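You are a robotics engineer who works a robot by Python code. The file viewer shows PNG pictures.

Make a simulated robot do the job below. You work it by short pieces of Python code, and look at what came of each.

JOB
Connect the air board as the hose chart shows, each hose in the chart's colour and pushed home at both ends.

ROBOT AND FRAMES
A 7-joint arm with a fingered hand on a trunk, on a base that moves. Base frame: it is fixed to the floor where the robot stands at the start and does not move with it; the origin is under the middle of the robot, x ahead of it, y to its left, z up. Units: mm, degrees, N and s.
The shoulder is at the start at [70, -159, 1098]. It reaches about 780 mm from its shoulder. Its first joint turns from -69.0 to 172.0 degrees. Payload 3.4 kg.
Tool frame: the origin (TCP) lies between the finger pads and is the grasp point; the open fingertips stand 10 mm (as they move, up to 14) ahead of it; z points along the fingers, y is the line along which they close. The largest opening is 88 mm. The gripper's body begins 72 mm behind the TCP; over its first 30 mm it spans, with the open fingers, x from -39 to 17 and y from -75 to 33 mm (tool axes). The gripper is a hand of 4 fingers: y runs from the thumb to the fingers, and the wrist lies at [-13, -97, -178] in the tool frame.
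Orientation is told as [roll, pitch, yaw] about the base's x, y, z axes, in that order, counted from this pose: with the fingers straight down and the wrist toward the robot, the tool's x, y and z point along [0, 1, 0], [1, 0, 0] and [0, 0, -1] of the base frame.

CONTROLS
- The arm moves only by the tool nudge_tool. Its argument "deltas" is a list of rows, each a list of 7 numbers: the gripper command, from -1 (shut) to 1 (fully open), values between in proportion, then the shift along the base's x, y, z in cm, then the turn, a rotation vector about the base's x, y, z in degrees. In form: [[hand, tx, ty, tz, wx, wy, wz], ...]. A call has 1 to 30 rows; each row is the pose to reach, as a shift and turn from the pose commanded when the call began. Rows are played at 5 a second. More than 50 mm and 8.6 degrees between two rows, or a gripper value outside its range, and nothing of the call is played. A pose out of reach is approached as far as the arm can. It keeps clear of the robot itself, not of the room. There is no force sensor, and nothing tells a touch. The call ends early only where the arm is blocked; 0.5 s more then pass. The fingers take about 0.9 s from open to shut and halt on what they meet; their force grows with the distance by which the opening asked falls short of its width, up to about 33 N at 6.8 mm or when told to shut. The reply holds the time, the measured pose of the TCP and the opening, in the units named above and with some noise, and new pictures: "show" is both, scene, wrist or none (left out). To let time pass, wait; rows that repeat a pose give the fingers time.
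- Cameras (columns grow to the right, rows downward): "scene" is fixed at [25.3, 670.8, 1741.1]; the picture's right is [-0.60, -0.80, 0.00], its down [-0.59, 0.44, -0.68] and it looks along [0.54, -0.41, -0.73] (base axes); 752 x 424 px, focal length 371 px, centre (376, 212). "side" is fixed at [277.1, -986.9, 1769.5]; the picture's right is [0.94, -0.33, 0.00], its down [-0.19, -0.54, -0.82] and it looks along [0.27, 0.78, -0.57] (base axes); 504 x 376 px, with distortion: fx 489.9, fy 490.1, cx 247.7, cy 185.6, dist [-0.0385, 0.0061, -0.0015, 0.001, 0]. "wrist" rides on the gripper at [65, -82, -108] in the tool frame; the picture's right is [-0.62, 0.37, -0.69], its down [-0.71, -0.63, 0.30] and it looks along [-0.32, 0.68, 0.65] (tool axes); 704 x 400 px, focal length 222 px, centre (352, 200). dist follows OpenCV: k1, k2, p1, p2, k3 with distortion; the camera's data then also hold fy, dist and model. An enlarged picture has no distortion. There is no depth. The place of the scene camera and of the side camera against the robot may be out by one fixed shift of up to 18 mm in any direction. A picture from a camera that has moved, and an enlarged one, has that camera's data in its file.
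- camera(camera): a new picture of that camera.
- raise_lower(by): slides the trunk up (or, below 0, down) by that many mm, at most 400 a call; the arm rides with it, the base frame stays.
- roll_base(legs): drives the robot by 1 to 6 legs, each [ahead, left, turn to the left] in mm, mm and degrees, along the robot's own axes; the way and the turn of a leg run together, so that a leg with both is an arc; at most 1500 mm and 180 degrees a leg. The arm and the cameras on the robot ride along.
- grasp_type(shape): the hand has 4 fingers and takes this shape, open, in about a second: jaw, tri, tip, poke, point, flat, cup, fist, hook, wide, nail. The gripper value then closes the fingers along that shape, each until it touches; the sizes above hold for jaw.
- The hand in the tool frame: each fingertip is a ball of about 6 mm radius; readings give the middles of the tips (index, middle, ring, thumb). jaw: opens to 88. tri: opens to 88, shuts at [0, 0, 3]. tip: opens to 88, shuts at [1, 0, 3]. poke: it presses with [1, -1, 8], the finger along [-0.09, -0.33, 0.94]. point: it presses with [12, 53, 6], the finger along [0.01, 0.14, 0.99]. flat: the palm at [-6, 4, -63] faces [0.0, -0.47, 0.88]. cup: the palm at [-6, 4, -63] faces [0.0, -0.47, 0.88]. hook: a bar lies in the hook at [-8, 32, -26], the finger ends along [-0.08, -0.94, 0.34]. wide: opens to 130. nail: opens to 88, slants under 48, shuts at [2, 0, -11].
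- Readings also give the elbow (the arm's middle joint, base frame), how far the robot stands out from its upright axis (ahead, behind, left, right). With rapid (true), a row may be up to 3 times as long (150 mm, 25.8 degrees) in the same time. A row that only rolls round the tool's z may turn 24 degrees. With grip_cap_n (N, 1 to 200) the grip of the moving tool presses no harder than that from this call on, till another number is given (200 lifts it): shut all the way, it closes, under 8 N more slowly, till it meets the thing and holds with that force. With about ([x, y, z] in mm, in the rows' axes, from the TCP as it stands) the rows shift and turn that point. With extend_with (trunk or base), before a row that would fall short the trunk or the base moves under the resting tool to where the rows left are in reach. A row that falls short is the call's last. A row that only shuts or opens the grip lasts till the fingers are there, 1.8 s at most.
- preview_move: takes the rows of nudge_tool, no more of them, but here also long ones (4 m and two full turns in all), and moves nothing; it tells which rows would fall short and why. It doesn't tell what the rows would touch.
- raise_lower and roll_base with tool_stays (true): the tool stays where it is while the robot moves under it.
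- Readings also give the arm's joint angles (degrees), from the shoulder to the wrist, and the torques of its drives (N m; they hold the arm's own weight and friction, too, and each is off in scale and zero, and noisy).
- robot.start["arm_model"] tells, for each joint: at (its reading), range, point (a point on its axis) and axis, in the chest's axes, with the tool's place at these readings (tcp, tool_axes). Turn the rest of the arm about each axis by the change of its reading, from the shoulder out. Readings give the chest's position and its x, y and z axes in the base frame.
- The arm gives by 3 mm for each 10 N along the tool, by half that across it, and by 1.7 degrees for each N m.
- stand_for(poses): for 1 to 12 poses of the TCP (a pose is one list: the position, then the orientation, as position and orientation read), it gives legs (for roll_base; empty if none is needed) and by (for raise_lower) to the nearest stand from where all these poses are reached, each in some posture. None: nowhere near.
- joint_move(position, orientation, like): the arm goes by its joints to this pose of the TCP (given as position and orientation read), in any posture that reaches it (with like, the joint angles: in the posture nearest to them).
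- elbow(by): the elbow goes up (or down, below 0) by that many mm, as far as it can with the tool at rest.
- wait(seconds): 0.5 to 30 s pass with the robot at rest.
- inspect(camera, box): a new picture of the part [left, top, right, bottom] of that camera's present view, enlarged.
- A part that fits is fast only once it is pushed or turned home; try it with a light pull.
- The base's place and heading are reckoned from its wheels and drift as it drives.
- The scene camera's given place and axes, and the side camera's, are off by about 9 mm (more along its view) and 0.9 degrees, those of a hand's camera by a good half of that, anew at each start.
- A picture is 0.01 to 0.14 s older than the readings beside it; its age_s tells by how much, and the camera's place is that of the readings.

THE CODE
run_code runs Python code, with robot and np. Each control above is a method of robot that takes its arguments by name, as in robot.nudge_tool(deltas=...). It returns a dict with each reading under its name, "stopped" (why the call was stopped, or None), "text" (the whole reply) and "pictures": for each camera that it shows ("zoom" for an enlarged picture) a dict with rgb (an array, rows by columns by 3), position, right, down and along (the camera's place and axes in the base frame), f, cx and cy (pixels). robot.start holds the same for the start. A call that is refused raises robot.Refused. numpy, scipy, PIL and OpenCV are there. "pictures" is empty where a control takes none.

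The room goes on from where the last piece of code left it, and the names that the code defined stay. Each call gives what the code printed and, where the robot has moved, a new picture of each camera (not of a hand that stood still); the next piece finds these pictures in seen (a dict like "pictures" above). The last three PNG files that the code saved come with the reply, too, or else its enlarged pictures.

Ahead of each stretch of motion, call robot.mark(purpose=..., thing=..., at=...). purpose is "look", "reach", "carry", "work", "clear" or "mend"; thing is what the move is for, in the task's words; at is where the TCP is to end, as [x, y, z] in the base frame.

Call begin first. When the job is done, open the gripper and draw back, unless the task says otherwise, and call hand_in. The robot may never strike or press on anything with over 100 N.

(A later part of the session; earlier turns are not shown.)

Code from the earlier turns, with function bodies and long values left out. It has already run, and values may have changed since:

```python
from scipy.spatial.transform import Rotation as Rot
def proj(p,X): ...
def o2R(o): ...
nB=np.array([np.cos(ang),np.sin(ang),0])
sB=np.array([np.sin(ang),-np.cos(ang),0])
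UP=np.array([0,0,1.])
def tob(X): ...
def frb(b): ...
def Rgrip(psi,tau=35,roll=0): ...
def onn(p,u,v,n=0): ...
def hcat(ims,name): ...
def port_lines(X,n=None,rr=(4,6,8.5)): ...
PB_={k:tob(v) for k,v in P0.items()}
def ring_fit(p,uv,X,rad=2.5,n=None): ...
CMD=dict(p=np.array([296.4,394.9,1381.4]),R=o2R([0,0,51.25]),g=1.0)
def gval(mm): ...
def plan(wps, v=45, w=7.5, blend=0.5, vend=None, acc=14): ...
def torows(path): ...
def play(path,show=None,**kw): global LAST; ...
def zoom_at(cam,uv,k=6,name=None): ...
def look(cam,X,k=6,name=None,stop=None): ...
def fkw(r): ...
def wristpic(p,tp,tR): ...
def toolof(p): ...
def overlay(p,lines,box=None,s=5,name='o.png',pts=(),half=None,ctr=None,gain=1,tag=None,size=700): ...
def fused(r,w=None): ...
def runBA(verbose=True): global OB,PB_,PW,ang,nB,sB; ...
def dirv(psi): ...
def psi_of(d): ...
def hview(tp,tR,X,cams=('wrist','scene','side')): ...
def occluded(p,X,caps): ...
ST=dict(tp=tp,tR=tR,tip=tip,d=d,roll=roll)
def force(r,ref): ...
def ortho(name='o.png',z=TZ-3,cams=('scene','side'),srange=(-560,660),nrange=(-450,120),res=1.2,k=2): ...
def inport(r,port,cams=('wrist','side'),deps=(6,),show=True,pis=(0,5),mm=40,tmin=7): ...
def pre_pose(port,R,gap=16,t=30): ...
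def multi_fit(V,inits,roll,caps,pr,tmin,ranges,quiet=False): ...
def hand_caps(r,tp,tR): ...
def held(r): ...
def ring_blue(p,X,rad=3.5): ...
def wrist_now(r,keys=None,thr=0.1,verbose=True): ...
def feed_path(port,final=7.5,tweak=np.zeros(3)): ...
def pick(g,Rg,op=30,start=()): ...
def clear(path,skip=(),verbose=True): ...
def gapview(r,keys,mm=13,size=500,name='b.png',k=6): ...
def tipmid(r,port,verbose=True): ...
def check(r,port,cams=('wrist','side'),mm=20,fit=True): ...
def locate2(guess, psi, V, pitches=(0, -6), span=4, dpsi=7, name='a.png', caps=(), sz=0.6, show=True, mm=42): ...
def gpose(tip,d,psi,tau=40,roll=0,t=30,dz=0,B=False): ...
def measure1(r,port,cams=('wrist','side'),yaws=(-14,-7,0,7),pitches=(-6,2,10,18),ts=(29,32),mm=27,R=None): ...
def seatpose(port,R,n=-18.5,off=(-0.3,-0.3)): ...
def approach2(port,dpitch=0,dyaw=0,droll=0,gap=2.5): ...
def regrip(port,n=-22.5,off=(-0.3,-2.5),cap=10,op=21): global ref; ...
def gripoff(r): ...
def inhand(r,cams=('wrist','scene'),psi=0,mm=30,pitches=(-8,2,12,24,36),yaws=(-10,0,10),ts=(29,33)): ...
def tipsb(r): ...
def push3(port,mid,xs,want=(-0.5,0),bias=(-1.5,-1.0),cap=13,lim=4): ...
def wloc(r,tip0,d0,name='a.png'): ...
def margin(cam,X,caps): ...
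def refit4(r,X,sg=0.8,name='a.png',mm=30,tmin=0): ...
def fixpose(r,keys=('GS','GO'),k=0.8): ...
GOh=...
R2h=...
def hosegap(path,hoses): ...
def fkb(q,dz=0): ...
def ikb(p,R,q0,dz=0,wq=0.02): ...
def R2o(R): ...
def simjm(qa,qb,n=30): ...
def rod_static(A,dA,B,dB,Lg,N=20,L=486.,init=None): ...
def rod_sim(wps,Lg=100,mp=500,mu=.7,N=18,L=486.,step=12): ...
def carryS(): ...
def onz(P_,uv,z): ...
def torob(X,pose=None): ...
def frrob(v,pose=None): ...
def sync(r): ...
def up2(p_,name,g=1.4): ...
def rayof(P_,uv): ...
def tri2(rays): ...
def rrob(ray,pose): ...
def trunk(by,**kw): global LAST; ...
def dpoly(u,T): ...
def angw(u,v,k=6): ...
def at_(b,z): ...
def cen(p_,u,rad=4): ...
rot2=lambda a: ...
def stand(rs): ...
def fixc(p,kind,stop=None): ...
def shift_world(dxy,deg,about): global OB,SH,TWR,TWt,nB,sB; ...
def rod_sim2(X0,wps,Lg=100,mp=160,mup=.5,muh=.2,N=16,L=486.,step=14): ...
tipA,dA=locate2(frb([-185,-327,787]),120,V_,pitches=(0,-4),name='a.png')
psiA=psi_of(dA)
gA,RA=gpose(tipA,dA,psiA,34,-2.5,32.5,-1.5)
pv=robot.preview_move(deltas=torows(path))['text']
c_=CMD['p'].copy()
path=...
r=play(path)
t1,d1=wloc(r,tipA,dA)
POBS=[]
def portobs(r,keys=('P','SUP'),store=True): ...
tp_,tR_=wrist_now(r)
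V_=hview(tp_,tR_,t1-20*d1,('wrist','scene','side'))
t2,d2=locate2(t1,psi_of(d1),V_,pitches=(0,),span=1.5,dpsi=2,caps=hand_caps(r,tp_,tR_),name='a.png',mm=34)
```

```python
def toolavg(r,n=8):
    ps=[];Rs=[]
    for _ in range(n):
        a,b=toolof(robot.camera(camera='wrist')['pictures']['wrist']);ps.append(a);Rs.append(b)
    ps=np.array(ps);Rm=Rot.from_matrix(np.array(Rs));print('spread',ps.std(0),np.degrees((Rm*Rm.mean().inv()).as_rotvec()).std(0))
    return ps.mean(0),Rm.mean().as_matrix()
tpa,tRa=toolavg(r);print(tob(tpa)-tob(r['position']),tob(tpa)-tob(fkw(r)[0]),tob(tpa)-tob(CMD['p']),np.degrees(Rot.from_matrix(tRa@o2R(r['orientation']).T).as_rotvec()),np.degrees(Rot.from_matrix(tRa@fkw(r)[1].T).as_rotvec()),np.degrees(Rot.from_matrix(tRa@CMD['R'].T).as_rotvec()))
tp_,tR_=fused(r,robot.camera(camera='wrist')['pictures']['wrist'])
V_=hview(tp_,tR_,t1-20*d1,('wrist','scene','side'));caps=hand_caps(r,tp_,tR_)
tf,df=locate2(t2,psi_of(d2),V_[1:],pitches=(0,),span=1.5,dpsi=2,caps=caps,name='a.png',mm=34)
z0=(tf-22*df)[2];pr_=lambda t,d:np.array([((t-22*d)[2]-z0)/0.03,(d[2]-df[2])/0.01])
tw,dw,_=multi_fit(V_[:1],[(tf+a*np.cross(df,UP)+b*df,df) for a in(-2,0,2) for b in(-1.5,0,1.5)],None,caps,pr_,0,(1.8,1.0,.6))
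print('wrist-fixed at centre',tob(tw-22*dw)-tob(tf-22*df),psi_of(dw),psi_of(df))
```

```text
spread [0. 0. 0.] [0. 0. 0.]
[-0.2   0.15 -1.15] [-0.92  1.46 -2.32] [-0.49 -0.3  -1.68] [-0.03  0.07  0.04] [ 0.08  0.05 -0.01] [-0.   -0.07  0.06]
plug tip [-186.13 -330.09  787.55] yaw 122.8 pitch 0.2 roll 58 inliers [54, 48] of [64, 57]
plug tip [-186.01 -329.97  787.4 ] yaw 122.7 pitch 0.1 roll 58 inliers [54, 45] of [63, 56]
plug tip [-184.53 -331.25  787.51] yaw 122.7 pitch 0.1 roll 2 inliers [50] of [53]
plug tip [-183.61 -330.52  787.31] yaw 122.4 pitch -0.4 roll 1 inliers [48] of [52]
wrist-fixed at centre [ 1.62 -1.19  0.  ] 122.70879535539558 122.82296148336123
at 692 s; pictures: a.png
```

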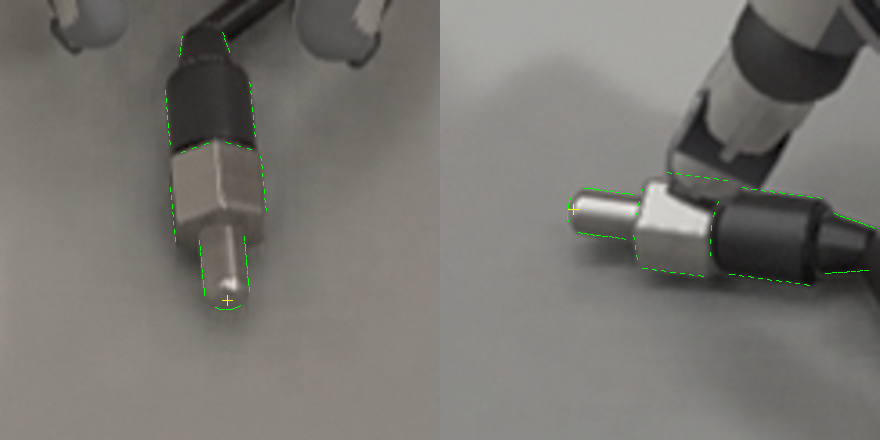

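```python
tfb=tob(tf);psiA=psi_of(df);v=1.8*sB-0.8*nB;shift_world(v[:2],0,(0,0));POBS=[]
tipA=frb([tfb[0],tfb[1]-0.2,787.7]);dA=dirv(psiA);gA,RA=gpose(tipA,dA,psiA,34,-2.5,32.5,-1.5);print(tob(gA),psiA)
RpS=Rgrip(0,35,-5)
def carryS(): return [(frb([-425,-385,828]),Rgrip(98,34,-3),-1),(frb([-335,-235,885]),Rgrip(55,35,-4),-1),(frb([-150,-140,895]),Rgrip(12,35,-5),-1),(pre_pose('SUP',RpS,18,32),RpS,-1,22)]
path=plan([(gA,RA,-1),(gA+25*UP,RA,-1)]+carryS()+[(pre_pose('SUP',RpS,-16,32),RpS,-1,22)],v=38,w=7);print(len(path));clear(path[4:]);print(hosegap(path,[GOh,R2h]))
print(robot.preview_move(deltas=torows(path[:30]))['text'])
```

```text
P now [835.52 309.41 852.23] [ -0.     0.   852.23] [-109.95    0.    888.1 ]
[-157.21 -310.55  788.17] 122.82296148336123
30
clear [('sup', (np.float64(22.8), 'ix', 25)), ('chart', (np.float64(33.7), 'th', 25)), ('table', (np.float64(39.2), 'kn5', 0)), ('plugGO', (np.float64(41.1), 'ix2', 25))]
(np.float64(40.5), 'ix2', 27, 0)
every row is in reach
fingertips at the last pose, as now bent (base frame): [[779.0, 383.0, 890.0], [742.0, 391.0, 919.0], [727.0, 387.0, 916.0], [763.0, 416.0, 887.0]]
at 692 s; pictures: scene, wrist, side
```

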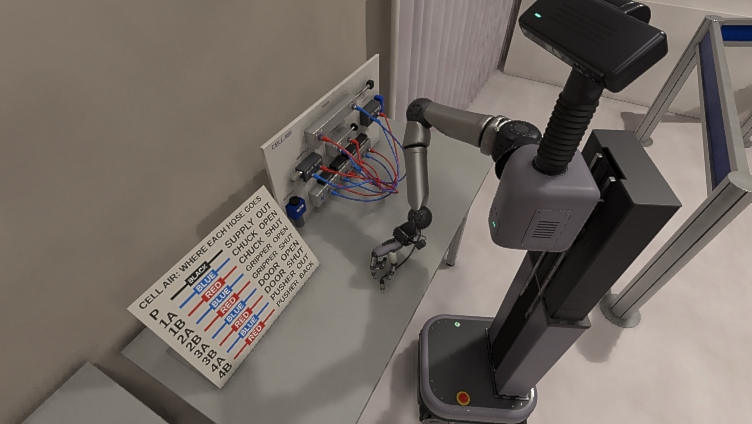

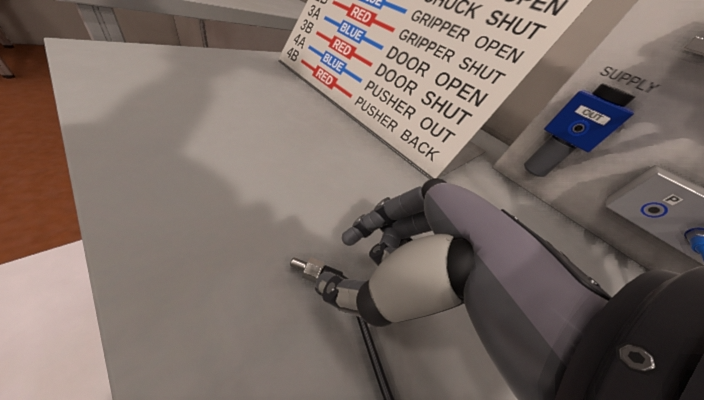

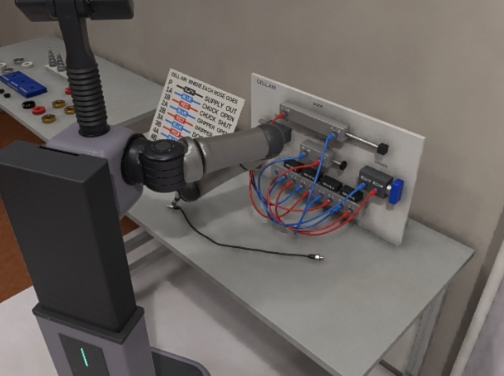

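```python
r,ok=pick(gA,RA,op=24);print(ok);tipsb(r)
if ok:
    robot.mark(purpose='carry',thing='black hose to SUPPLY OUT',at=pre_pose('SUP',RpS,-12,32).tolist())
    r=play(plan([(gA+24*UP,RA,-1)],v=14));print(r['fingertips'],held(r))
    tipH,dH=inhand(r,cams=('wrist','scene','side'),psi=psiA,pitches=(-16,-8,0,8),yaws=(-8,0,8),ts=(32,))
```

```text
t 693.7 tcp [-156.55 -311.27  789.7 ] err [ 0.66 -0.72  2.03] [-0.03  0.14 -0.11] gap 25.6 q [ 85  39  40 119 -22  39 -23] elbow [ 183. -255. 1134.] chest z 1174.6
t 695.8 tcp [-156.91 -312.21  789.  ] err [ 0.3  -1.66  1.33] [ 0.05  0.09 -0.01] gap 9.4 q [ 85  39  40 119 -22  39 -23] elbow [ 180. -254. 1135.] chest z 1174.5
[[0.9, 8.3, 3.1], [-6.9, -3.5, -47.1], [-20.5, -5.6, -52.1], [3.6, -13.4, 1.3]]
True
index [-163.53 -306.51  787.3 ] thumb [-152.75 -325.51  789.36]
t 696.9 tcp [-158.03 -311.77  812.2 ] err [-0.82 -1.22  0.03] [ 0.    0.   -0.01] gap 6.9 q [ 90  40  39 123 -18  40 -25] elbow [ 185. -252. 1150.] chest z 1174.5
[[1.4, 8.7, 4.2], [-7.0, -2.8, -45.5], [-21.5, -3.8, -53.4], [1.5, -13.0, 3.3]] True
ports [] corr [0. 0. 0.] res -1.0
plug tip [-182.85 -332.19  805.65] yaw 124.7 pitch -7.4 roll 3 inliers [60, 22, 29] of [65, 31, 34]
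plug tip [-183.35 -332.22  805.24] yaw 124.1 pitch -8.5 roll 5 inliers [55, 21, 33] of [61, 25, 37]
axis - tip middle lat,z -1.1 0.4 t 29.4
at 697 s; pictures: scene, wrist, side, a.png
```

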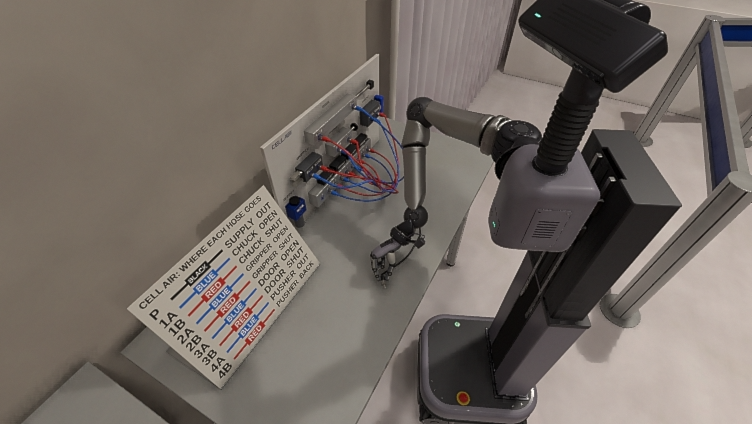

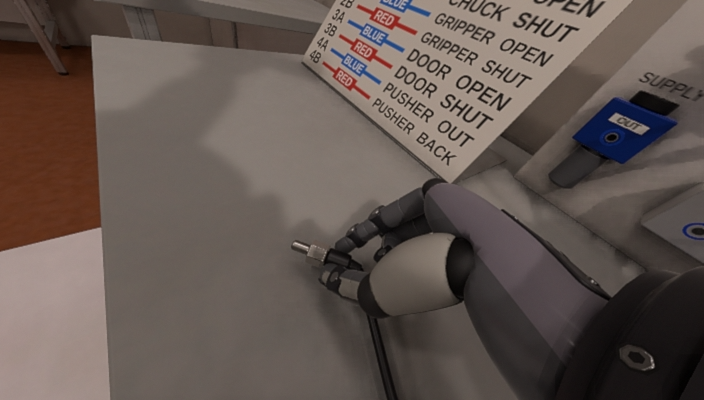

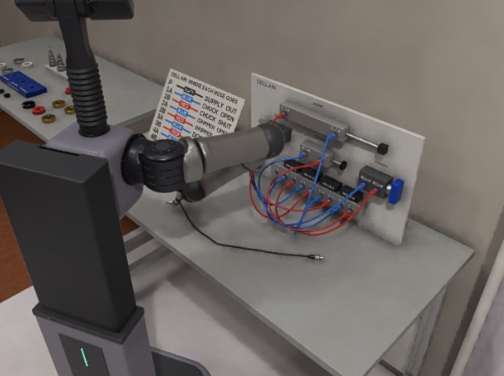

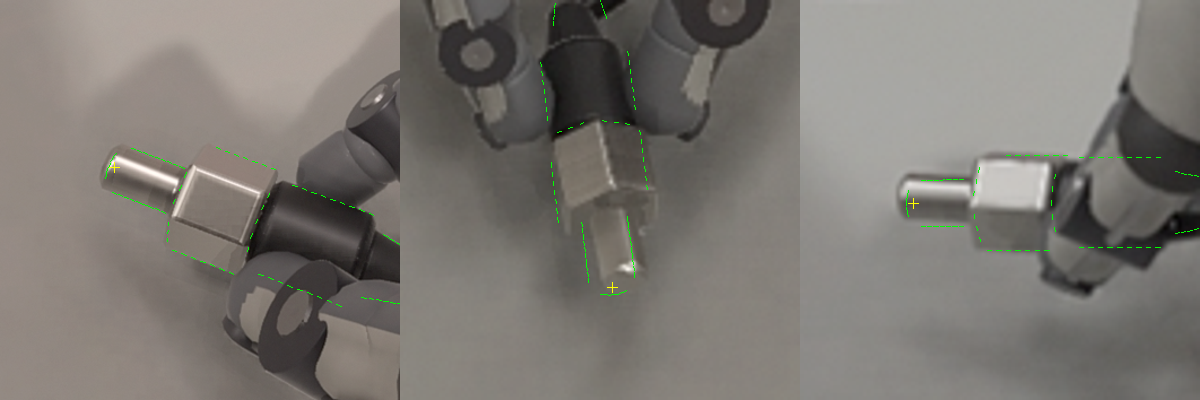

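```python
path=plan(carryS(),v=38,w=7);print(len(path))
r=play(path);print(r['fingertips'],held(r))
if held(r):
    portobs(r);measure1(r,'SUP',cams=('wrist','scene'),pitches=(-16,-8,0,8),yaws=(-7,0,7),ts=(30,));gripoff(r)
```

```text
27
t 702.9 tcp [-108.65  -52.5   890.2 ] err [-0.97  0.44 -0.57] [ 0.    0.22 -0.01] gap 7.3 q [90  8 56 62 69 98  2] elbow [  21. -265. 1155.] chest z 1168.1
[[0.4, 8.2, 2.7], [-7.0, -2.8, -45.5], [-21.5, -3.8, -53.4], [3.0, -13.1, 2.9]] True
P fit 0.61 [-2.93  0.    0.57] blue 0.37 [-2.82 -0.    0.71] view [ 195.   58. -161.]
SUP fit 0.41 [-1.92 -0.    0.33] blue 0.09 [-0.22 -0.   -1.17] view [  85.   58. -125.]
ports [('P', 0.31)] corr [-0.17 -0.72  0.38] res 0.3
plug tip [-109.09  -19.4   885.83] yaw -3.5 pitch -2.4 roll 3 inliers [62, 19] of [64, 23]
plug tip [-109.12  -19.43  885.87] yaw -3.6 pitch -2.6 roll 2 inliers [62, 19] of [64, 22]
t 31.2 off [-0.2  -0.34  0.29] radial-10.8 [-0.31  0.23  0.73] tau 35.0 | tip - port (s,n,z) [  0.87 -19.4   -2.27]
axis - fingertip middle (s,z) [-0.26 -1.52] t 31.2
at 703 s; pictures: scene, wrist, side, b.png
```

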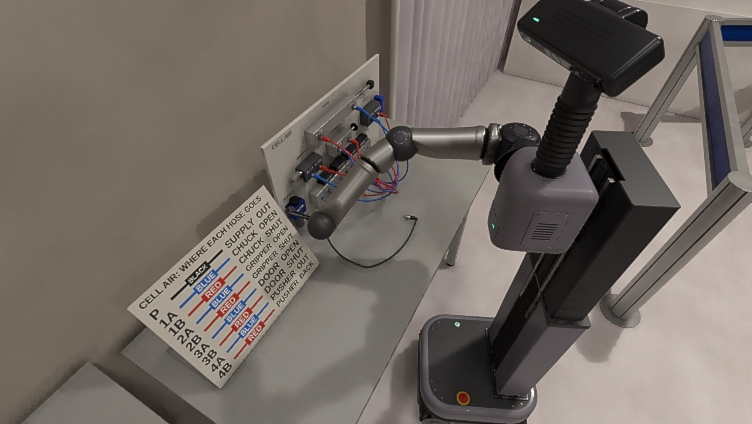

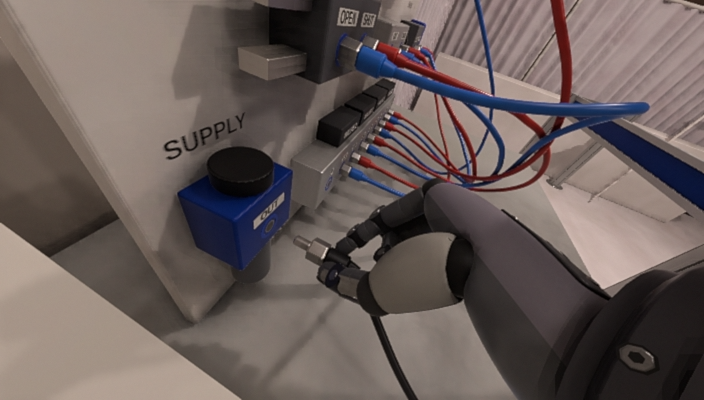

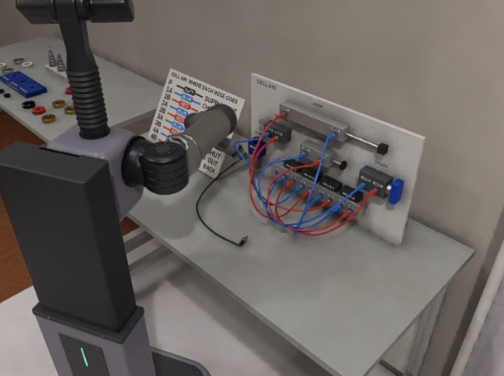

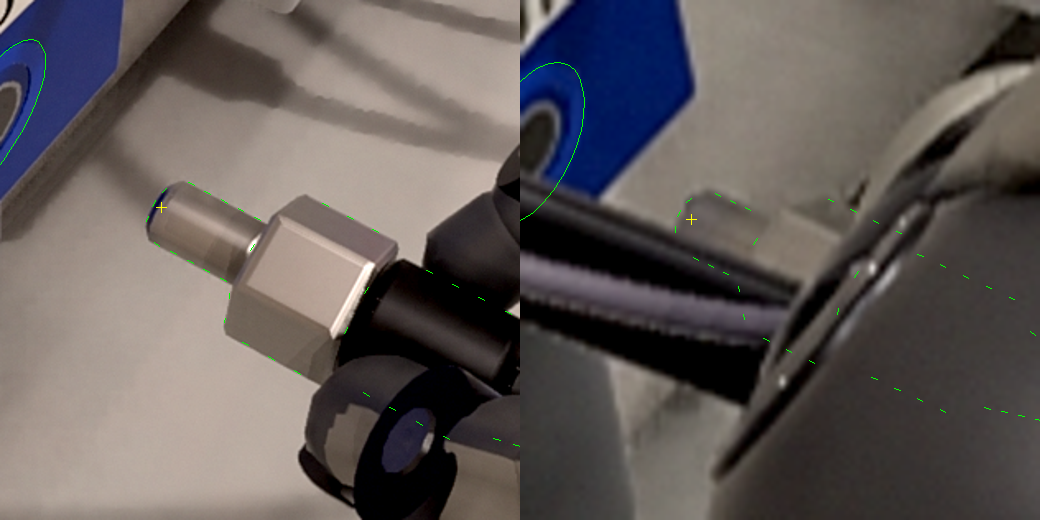

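```python
v=-0.9*sB+0.4*nB;shift_world(v[:2],0,(0,0))
def ringchk(port):
    p=hview(ST['tp'],ST['tR'],PW[port],('wrist',))[0];u1,sc_=ring_fit(p,proj(p,PW[port]),PW[port],2.5);o_,d_=rayof(p,u1);e=o_+d_*((PW[port]-o_)@d_)-PW[port]
    print('ring - model, across the view (s,n,z)',np.array([e@sB,e@nB,e[2]]),'%.2f'%sc_);hcat([overlay(p,port_lines(PW[port],rr=(9,4.5)),name=None,ctr=PW[port],half=16*p['f']/((PW[port]-p['position'])@p['along']),gain=1.8,size=520)],'a.png');return e
measure1(r,'SUP',cams=('wrist','scene'),pitches=(-8,0,6),yaws=(-7,0),ts=(31,));gripoff(r);e_=ringchk('SUP')
```

```text
P now [835.47 310.39 852.23] [ -0.     0.   852.23] [-109.95    0.    888.1 ]
ports [('P', 0.32)] corr [-0.   -0.15  0.13] res 0.1
plug tip [-108.88  -19.49  885.89] yaw -3.5 pitch -2.6 roll 3 inliers [62, 21] of [64, 25]
plug tip [-108.9   -19.48  885.91] yaw -3.5 pitch -2.6 roll 3 inliers [62, 21] of [63, 25]
t 31.1 off [ 0.09 -0.57 -0.06] radial-10.8 [-0.5   0.23  0.43] tau 35.0 | tip - port (s,n,z) [  1.07 -19.49  -2.21]
axis - fingertip middle (s,z) [-0.53 -1.09] t 31.1
ring - model, across the view (s,n,z) [ 0.04 -0.07 -0.01] 0.43
at 703 s; pictures: b.png, a.png
```

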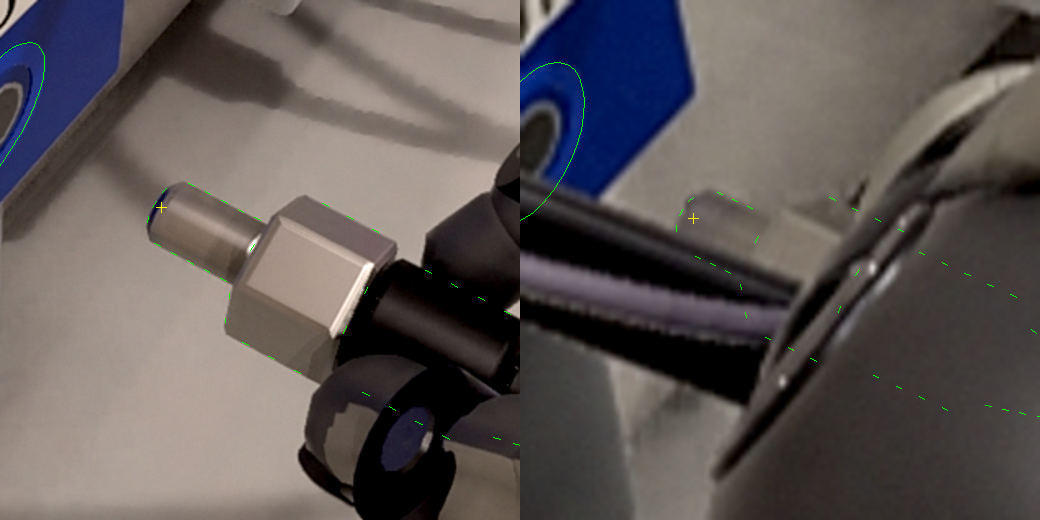

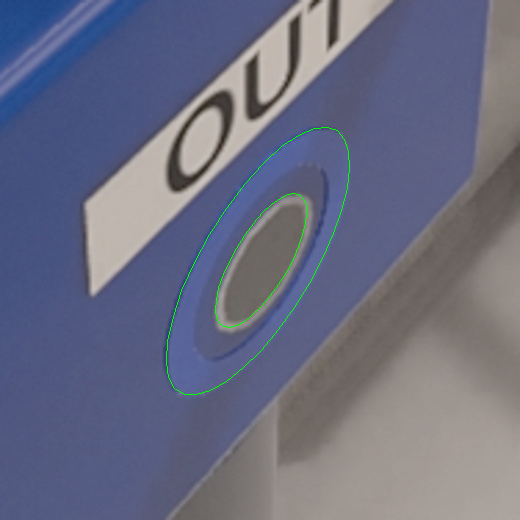

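```python
r=approach2('SUP',1.5,3);print(r['fingertips'],held(r));check(r,'SUP',cams=('wrist',));gripoff(r)
```

```text
clear [('sup', (np.float64(23.9), 'ix', 4)), ('chart', (np.float64(37.6), 'th', 4)), ('plugGO', (np.float64(38.4), 'ix2', 4)), ('grip', (np.float64(48.0), 'ix2', 4))]
t 704.3 tcp [-108.47  -37.25  891.2 ] err [-2.37 -0.9  -0.94] [-0.16  0.03 -0.07] gap 7.3 q [90  8 55 60 66 96  0] elbow [  26. -266. 1156.] chest z 1168.1
[[0.4, 8.2, 2.7], [-7.0, -2.8, -45.5], [-21.5, -3.8, -53.4], [3.0, -13.1, 2.9]] True
tracked [-0.23 -2.53  0.24] [-0.2   0.19]
plug tip [-110.11   -2.48  888.19] yaw -0.6 pitch -1.1 roll 2 inliers [64] of [64]
plug tip [-110.11   -2.48  888.19] yaw -0.6 pitch -1.1 roll 2 inliers [64] of [64]
fitted  [-0.16 -2.48  0.09] [-0.13  0.04]
axis - fingertip middle (s,z) [-0.47 -1.18] t 31.2
at 704 s; pictures: scene, wrist, side, b.png
```

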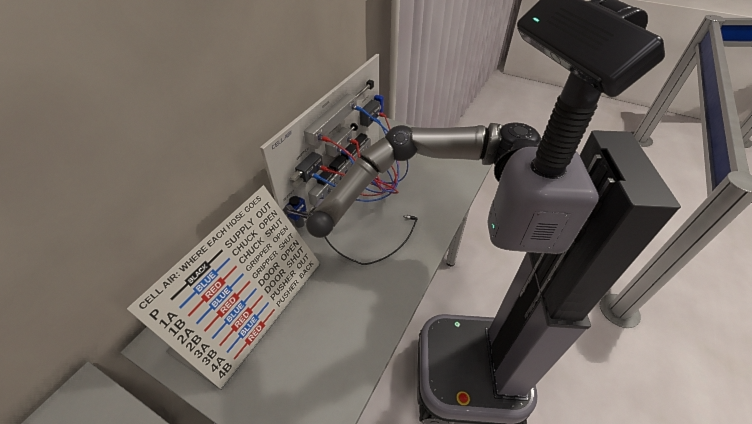

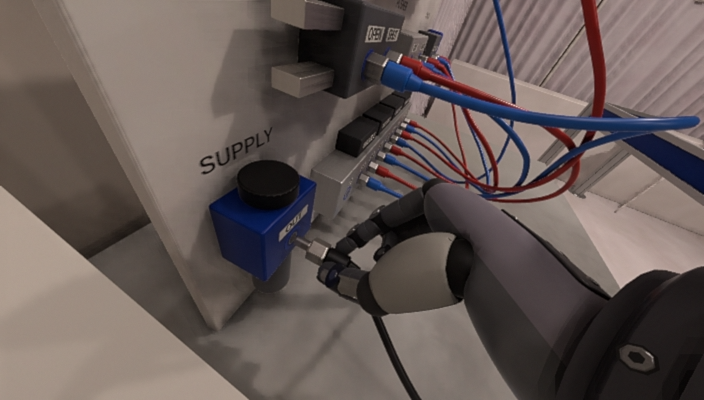

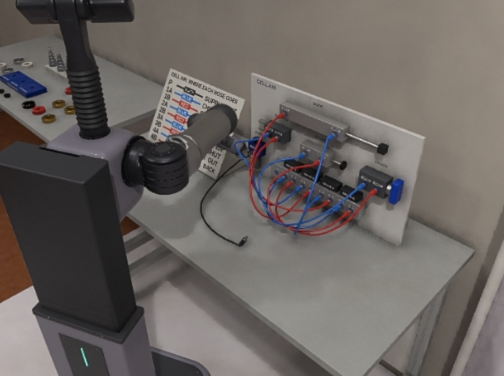

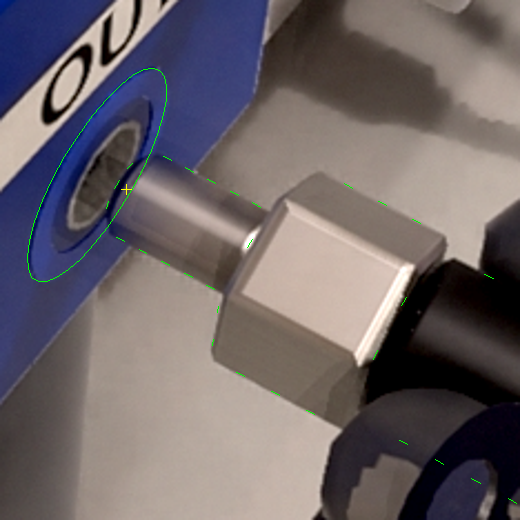

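```python
robot.mark(purpose='work',thing='push black hose home in SUPPLY OUT',at=pre_pose('SUP',CMD['R'],-12,31).tolist())
ref=dict(r);r=play(feed_path('SUP'));print('F',force(r,ref),r['fingertips']);inport(r,'SUP',cams=('wrist',));mid=tipmid(r,'SUP')
```

```text
t 705.9 tcp [-106.93  -28.52  890.9 ] err [-1.31 -2.15 -0.57] [-0.38  0.02  0.03] gap 8.0 q [90  8 55 57 66 94 -2] elbow [  23. -267. 1151.] chest z 1168.6
F [ 0.19  3.67 -0.48] [[0.4, 8.2, 2.7], [-6.6, -2.2, -46.1], [-21.5, -3.8, -53.4], [1.3, -11.7, 2.8]]
ports [('P', 0.21)] corr [-0.19 -0.38  0.19] res 0.2
plug tip [-110.11    5.74  887.85] yaw -1.4 pitch -1.9 roll 49 inliers [32] of [35]
plug tip [-109.93    5.7   887.73] yaw -1.4 pitch -1.8 roll 4 inliers [30] of [35]
tips rel port [ 10.63 -26.33   2.17] [ -9.24 -26.52   0.76] tool err [-1.95 -2.28 -0.04]
index [ 10.63 -26.33   2.17] thumb [ -9.24 -26.52   0.76] mid [  0.7  -26.42   1.46]
at 706 s; pictures: scene, wrist, side, b.png
```

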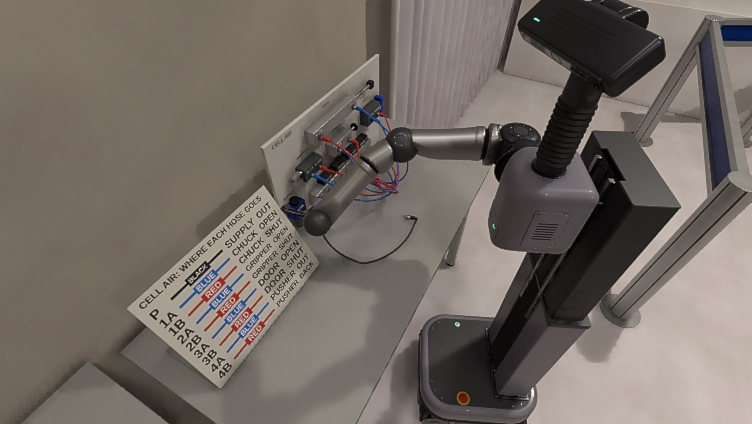

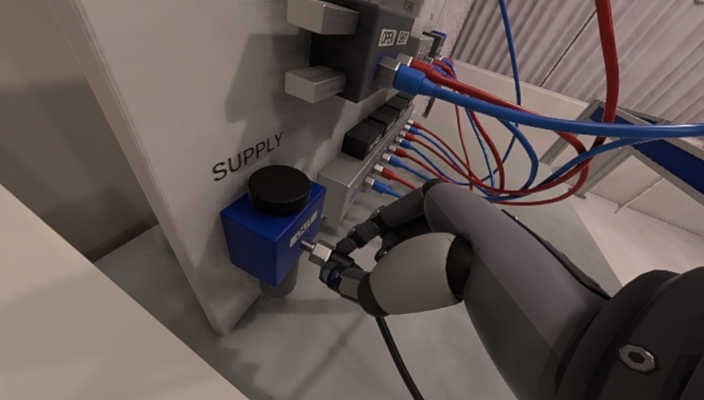

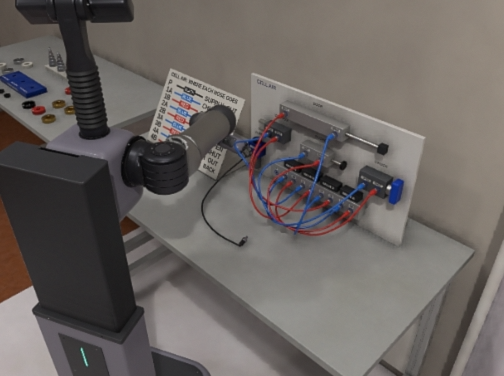

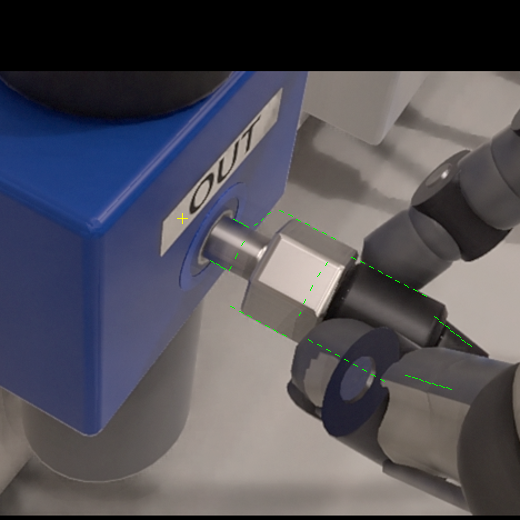

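```python
r,mid=push3('SUP',mid,(0.5,3,5.5,7.5),want=(-0.3,-0.2),bias=(-2,-1.2),cap=13);gapview(r,['SUP'],mm=26)
```

```text
t 707.2 tcp [-109.26  -25.13  890.6 ] err [-1.65 -6.26  1.4 ] [-0.38  0.02 -0.17] gap 8.1 q [89  6 55 54 66 94 -4] elbow [  15. -271. 1149.] chest z 1168.3
F [-1.47 11.33 -2.58] [0.4, 8.2, 2.7] [2.4, -10.9, 1.3]
index [  9.12 -22.67   1.45] thumb [-10.13 -22.83   1.96] mid [ -0.51 -22.75   1.71]
at 707 s; pictures: scene, wrist, side, b.png
```

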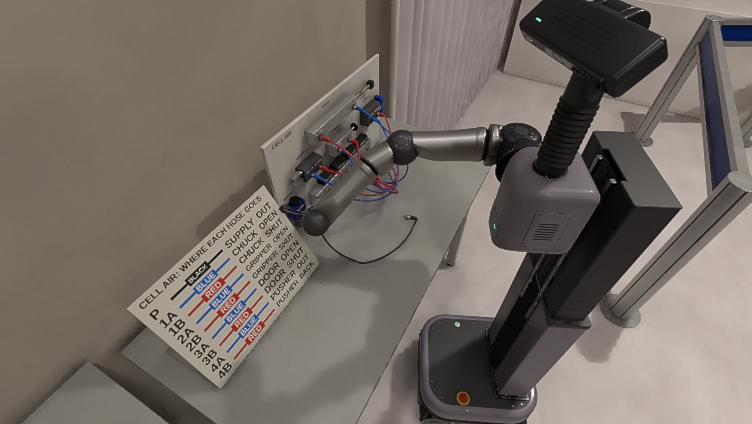

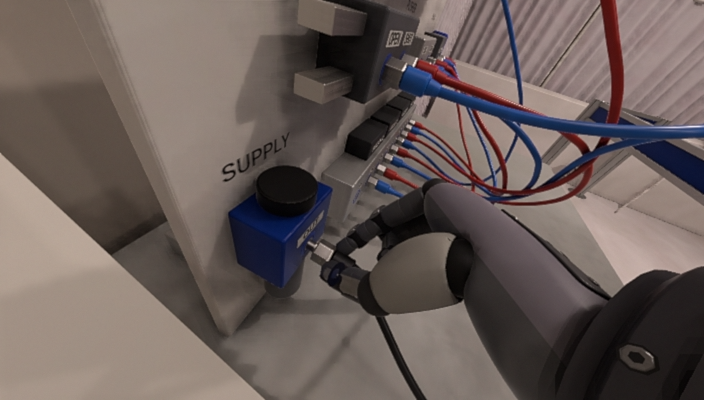

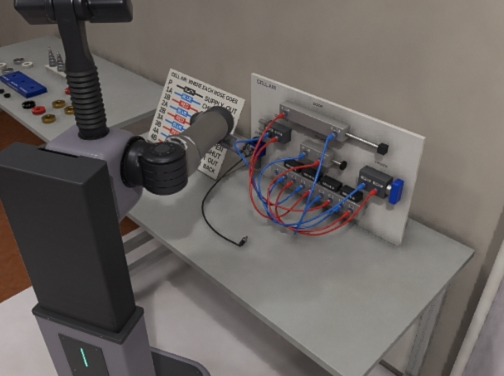

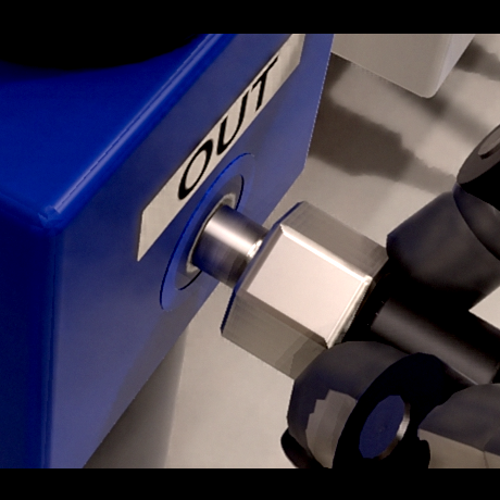

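```python
r,mid=push3('SUP',mid,(2,5,7.5,9.5),want=(0,1.3),bias=(-2,-0.6),cap=16);gapview(r,['SUP'],mm=26)
```

```text
t 708.5 tcp [-107.86  -15.78  894.  ] err [ 0.51 -6.4   5.58] [-0.32 -0.29 -0.25] gap 9.0 q [88  5 55 50 66 93 -6] elbow [  14. -272. 1142.] chest z 1168.2
F [-2.16 11.09 -9.51] [1.7, 7.2, 3.1] [4.4, -10.3, 2.3]
index [  8.   -11.84   4.83] thumb [ -9.69 -10.98   5.41] mid [ -0.85 -11.41   5.12]
at 709 s; pictures: scene, wrist, side, b.png
```

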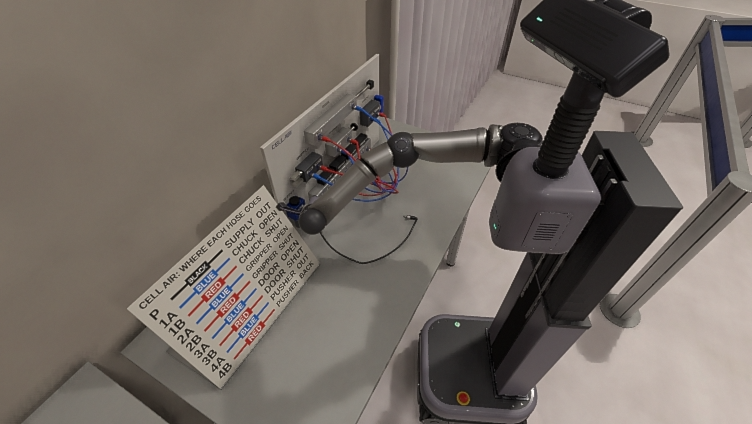

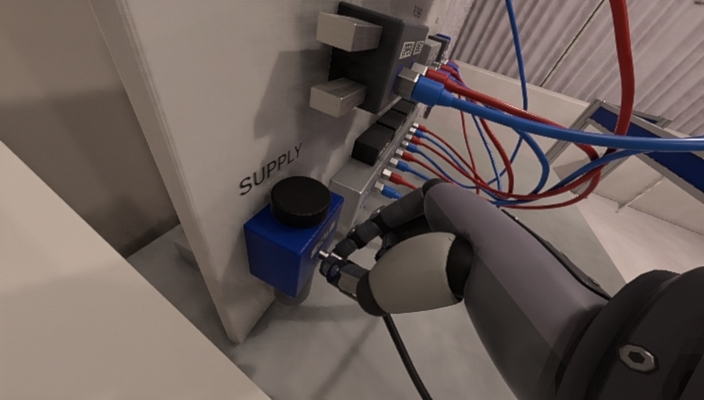

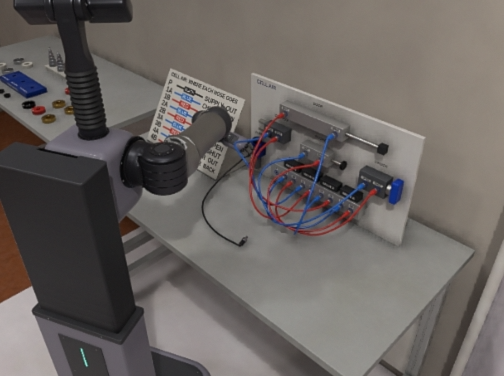

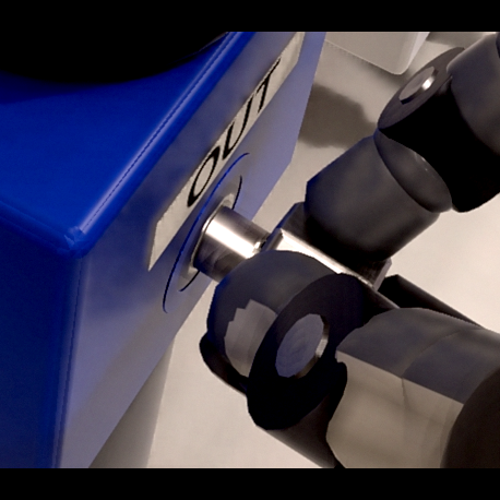

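```python
r=regrip('SUP',n=-26.5,off=(-0.3,-2.8));print(r['fingertips']);inport(r,'SUP',cams=('wrist',),deps=(5,6.5),pis=(0,4));mid=tipmid(r,'SUP')
```

```text
t 709.8 tcp [-111.89  -28.4   885.9 ] err [-2.38  0.15 -1.28] [-0.25 -0.02 -0.17] gap 20.8 q [89  6 55 56 66 94 -2] elbow [  20. -270. 1147.] chest z 1169.5
[[0.4, 12.9, 2.6], [-6.8, -1.4, -48.9], [-20.8, -3.8, -53.1], [4.5, -13.8, 2.1]]
ports [('P', 0.2)] corr [ 0.34 -0.02  0.28] res 0.2
plug tip [-110.42    5.95  888.2 ] yaw -2.4 pitch 2.8 roll 0 inliers [54] of [57]
plug tip [-110.44    5.94  888.22] yaw -2.4 pitch 2.8 roll 1 inliers [54] of [57]
tips rel port [ 11.14 -26.33  -2.15] [-15.82 -24.62  -1.8 ] tool err [-2.21 -0.27 -0.57]
index [ 11.14 -26.33  -2.15] thumb [-15.82 -24.62  -1.8 ] mid [ -2.34 -25.48  -1.98]
at 710 s; pictures: scene, wrist, side, b.png
```

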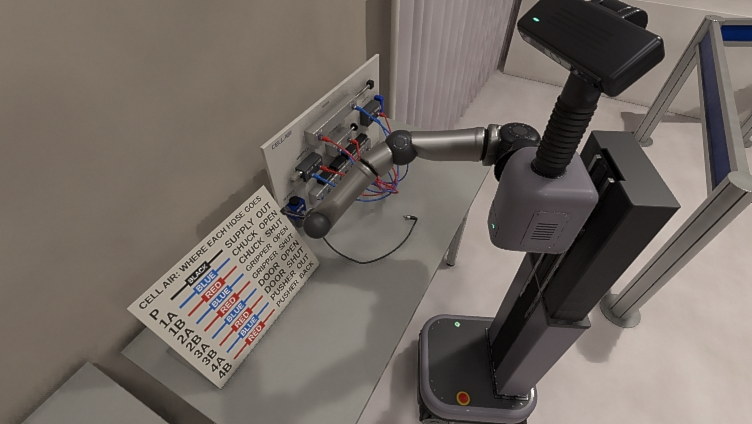

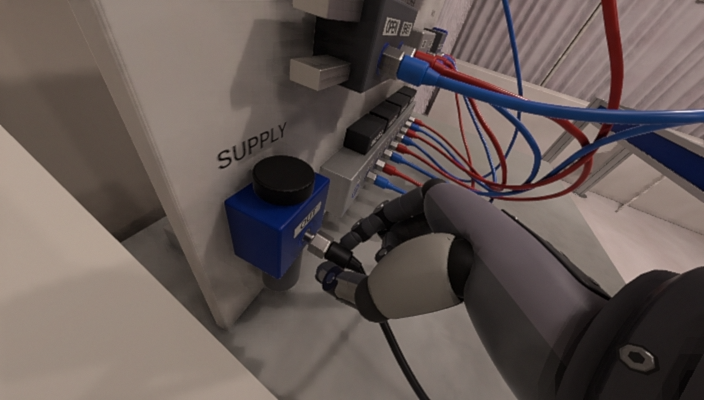

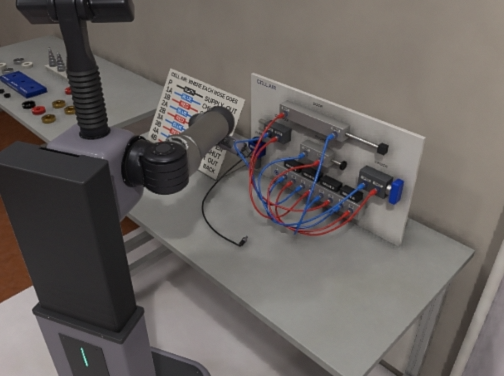

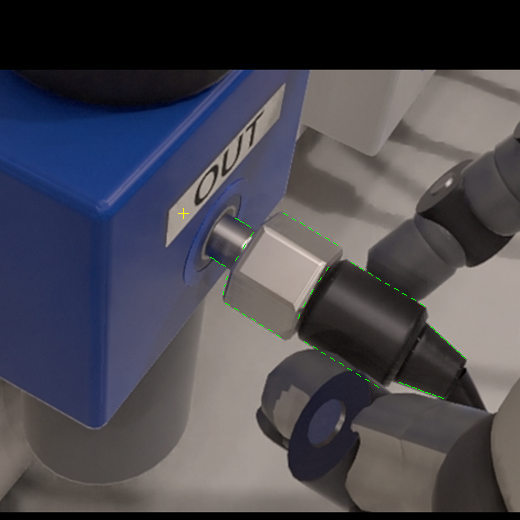

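```python
robot.mark(purpose='work',thing='push black hose home in SUPPLY OUT',at=seatpose('SUP',CMD['R']).tolist())
p_=CMD['p']-0.6*UP+0.8*sB
r=play([(p_,CMD['R'],-1)]*3,grip_cap_n=11);print('F',force(r,ref),r['fingertips']);inport(r,'SUP',cams=('wrist',),deps=(6,),pis=(0,3));mid=tipmid(r,'SUP')
```

```text
t 711.0 tcp [-110.59  -28.49  886.1 ] err [-1.88  0.06 -0.48] [-0.25 -0.02 -0.17] gap 10.4 q [89  7 55 56 66 94 -2] elbow [  18. -267. 1149.] chest z 1169.5
F [-0.52  1.17  0.2 ] [[1.2, 10.7, 3.2], [-6.9, -3.4, -42.5], [-20.9, -6.0, -49.7], [-0.4, -10.2, 1.9]]
ports [('P', 0.2)] corr [-0.13  0.12 -0.23] res 0.1
plug tip [-110.06    5.88  888.  ] yaw -1.5 pitch 0.7 roll 1 inliers [51] of [53]
plug tip [-110.1     5.94  888.06] yaw -1.0 pitch 1.4 roll 0 inliers [50] of [53]
tips rel port [ 10.37 -25.36  -2.69] [-10.33 -28.41  -4.52] tool err [-1.54 -0.18 -0.3 ]
index [ 10.37 -25.36  -2.69] thumb [-10.33 -28.41  -4.52] mid [  0.02 -26.88  -3.6 ]
at 711 s; pictures: scene, wrist, side, b.png
```

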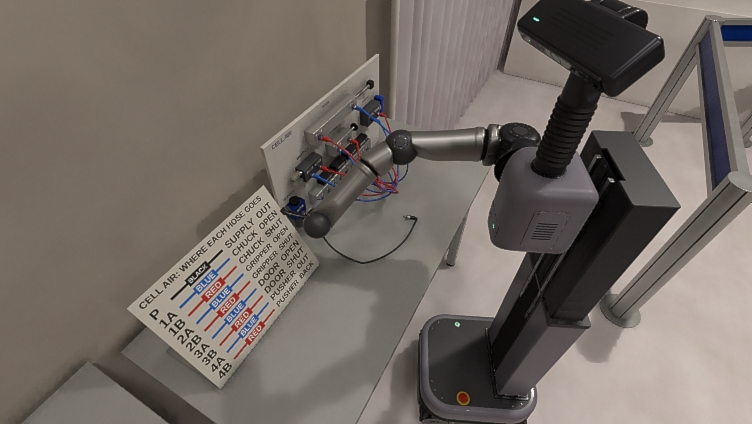

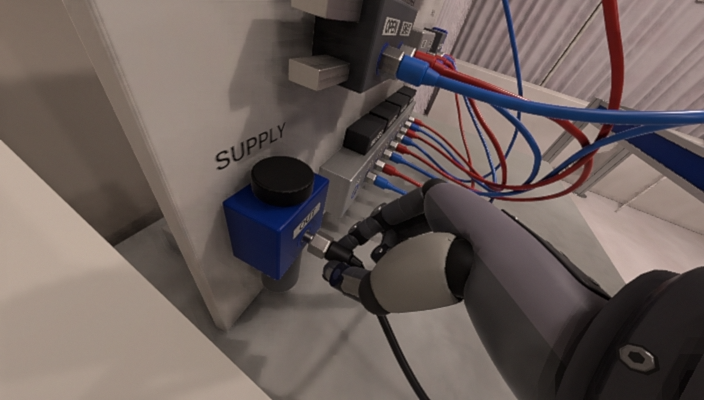

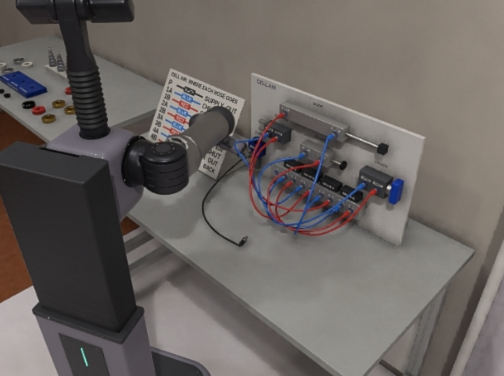

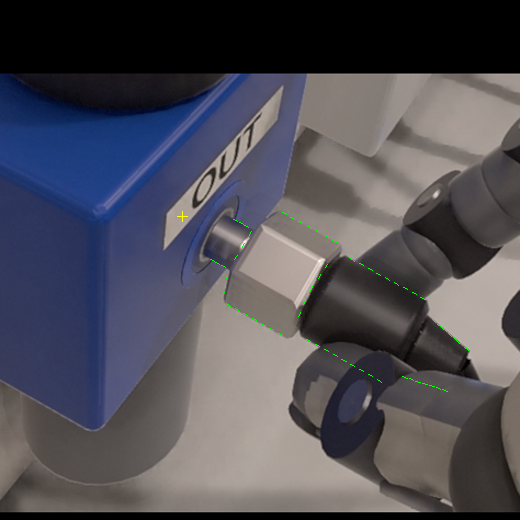

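```python
r,mid=push3('SUP',mid,(1.5,4,6.5,8.5),want=(0.2,-2.8),bias=(-2,-1.2),cap=14);gapview(r,['SUP'],mm=26)
```

```text
t 712.3 tcp [-110.96  -25.85  885.4 ] err [-1.29 -5.8  -1.3 ] [-0.21  0.12 -0.17] gap 9.0 q [88  6 55 54 66 93 -4] elbow [  16. -269. 1146.] chest z 1168.9
F [-2.09 10.77 -0.35] [1.2, 10.7, 3.2] [-0.6, -9.4, 1.8]
index [  9.44 -22.31  -2.41] thumb [-10.45 -25.54  -4.18] mid [ -0.5  -23.92  -3.3 ]
at 712 s; pictures: scene, wrist, side, b.png
```

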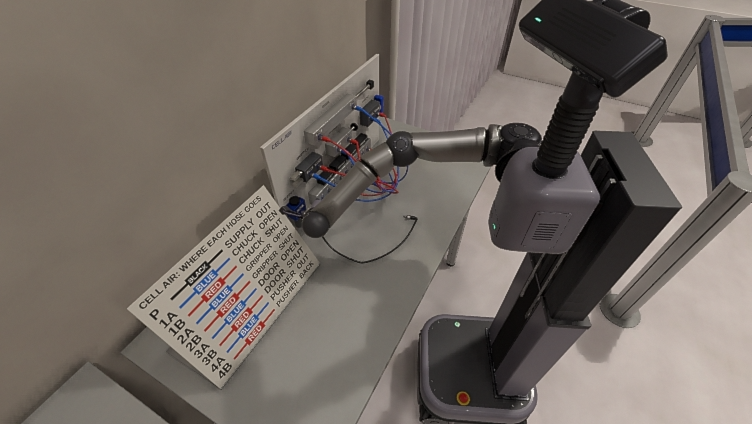

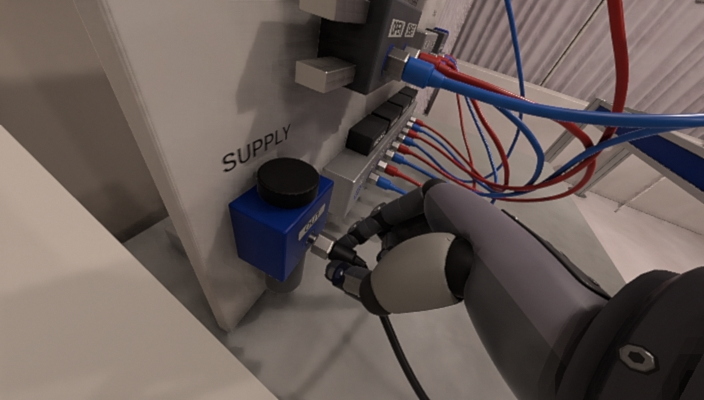

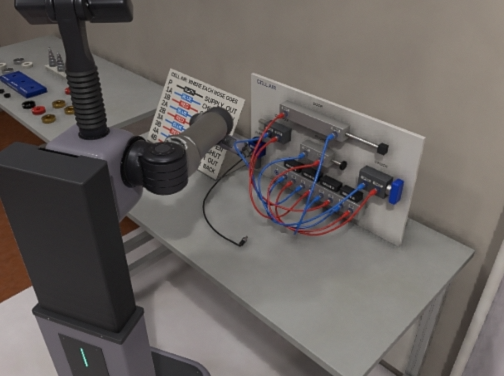

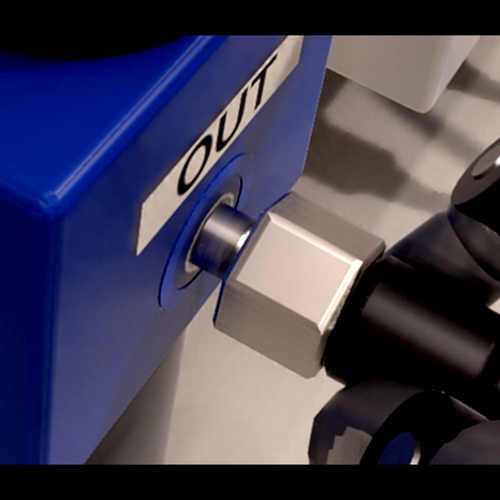

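```python
r,mid=push3('SUP',mid,(2,5,7.5,9.5),want=(0.6,-2.6),bias=(-1.5,-0.6),cap=16);gapview(r,['SUP'],mm=26)
```

```text
t 713.4 tcp [-110.44  -19.41  887.6 ] err [-0.93 -8.86  0.58] [-0.34  0.16 -0.18] gap 8.9 q [88  5 55 50 66 92 -6] elbow [  15. -272. 1141.] chest z 1168.6
F [-1.75 15.69 -0.49] [1.2, 10.7, 3.2] [-0.6, -9.4, 1.8]
index [  9.62 -15.78  -1.57] thumb [-10.27 -19.02  -3.36] mid [ -0.33 -17.4   -2.47]
at 713 s; pictures: scene, wrist, side, b.png
```

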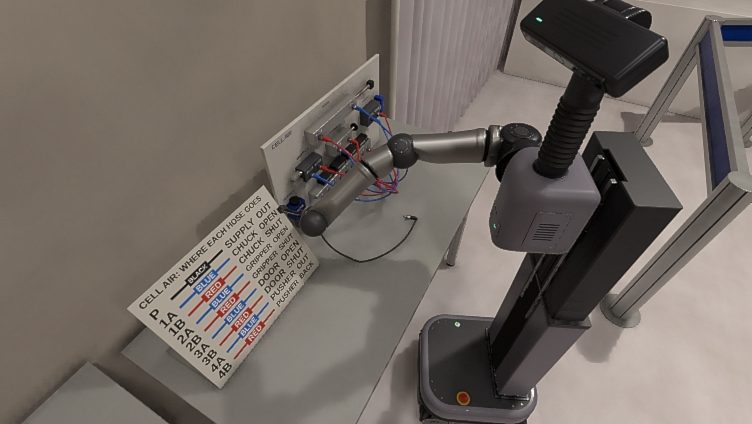

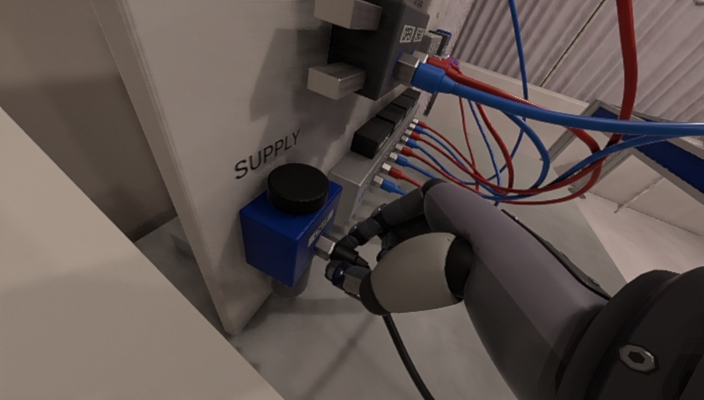

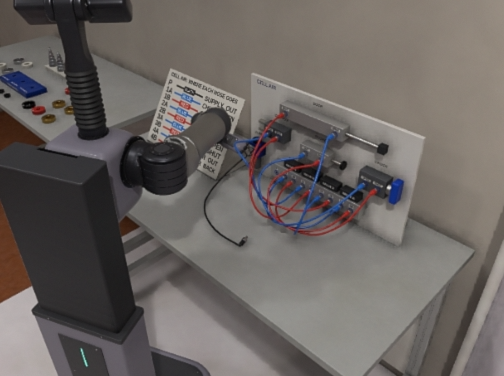

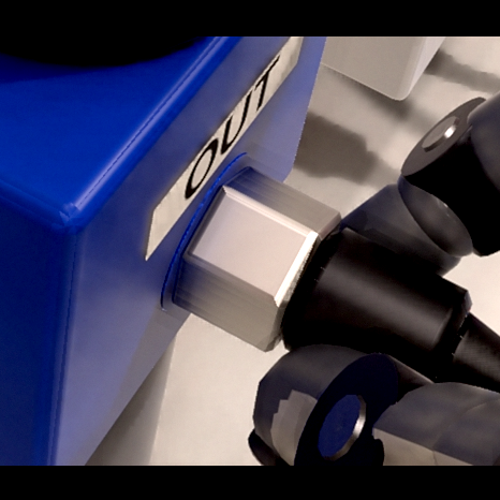

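```python
r,mid=push3('SUP',mid,(1.2,2.4),want=(0.0,-2.5),bias=(-1.5,-0.6),cap=16);gapview(r,['SUP'],mm=14)
```

```text
t 714.1 tcp [-110.19  -14.18  883.  ] err [-0.76 -6.02 -3.89] [-0.4   0.46 -0.01] gap 7.4 q [87  5 54 48 66 92 -6] elbow [  10. -273. 1136.] chest z 1167.8
F [-2.17 11.48  7.72] [0.4, 7.9, 3.0] [0.3, -7.6, 2.5]
index [  7.48 -11.1   -6.86] thumb [ -7.94 -12.25  -7.93] mid [ -0.23 -11.68  -7.39]
at 714 s; pictures: scene, wrist, side, b.png
```

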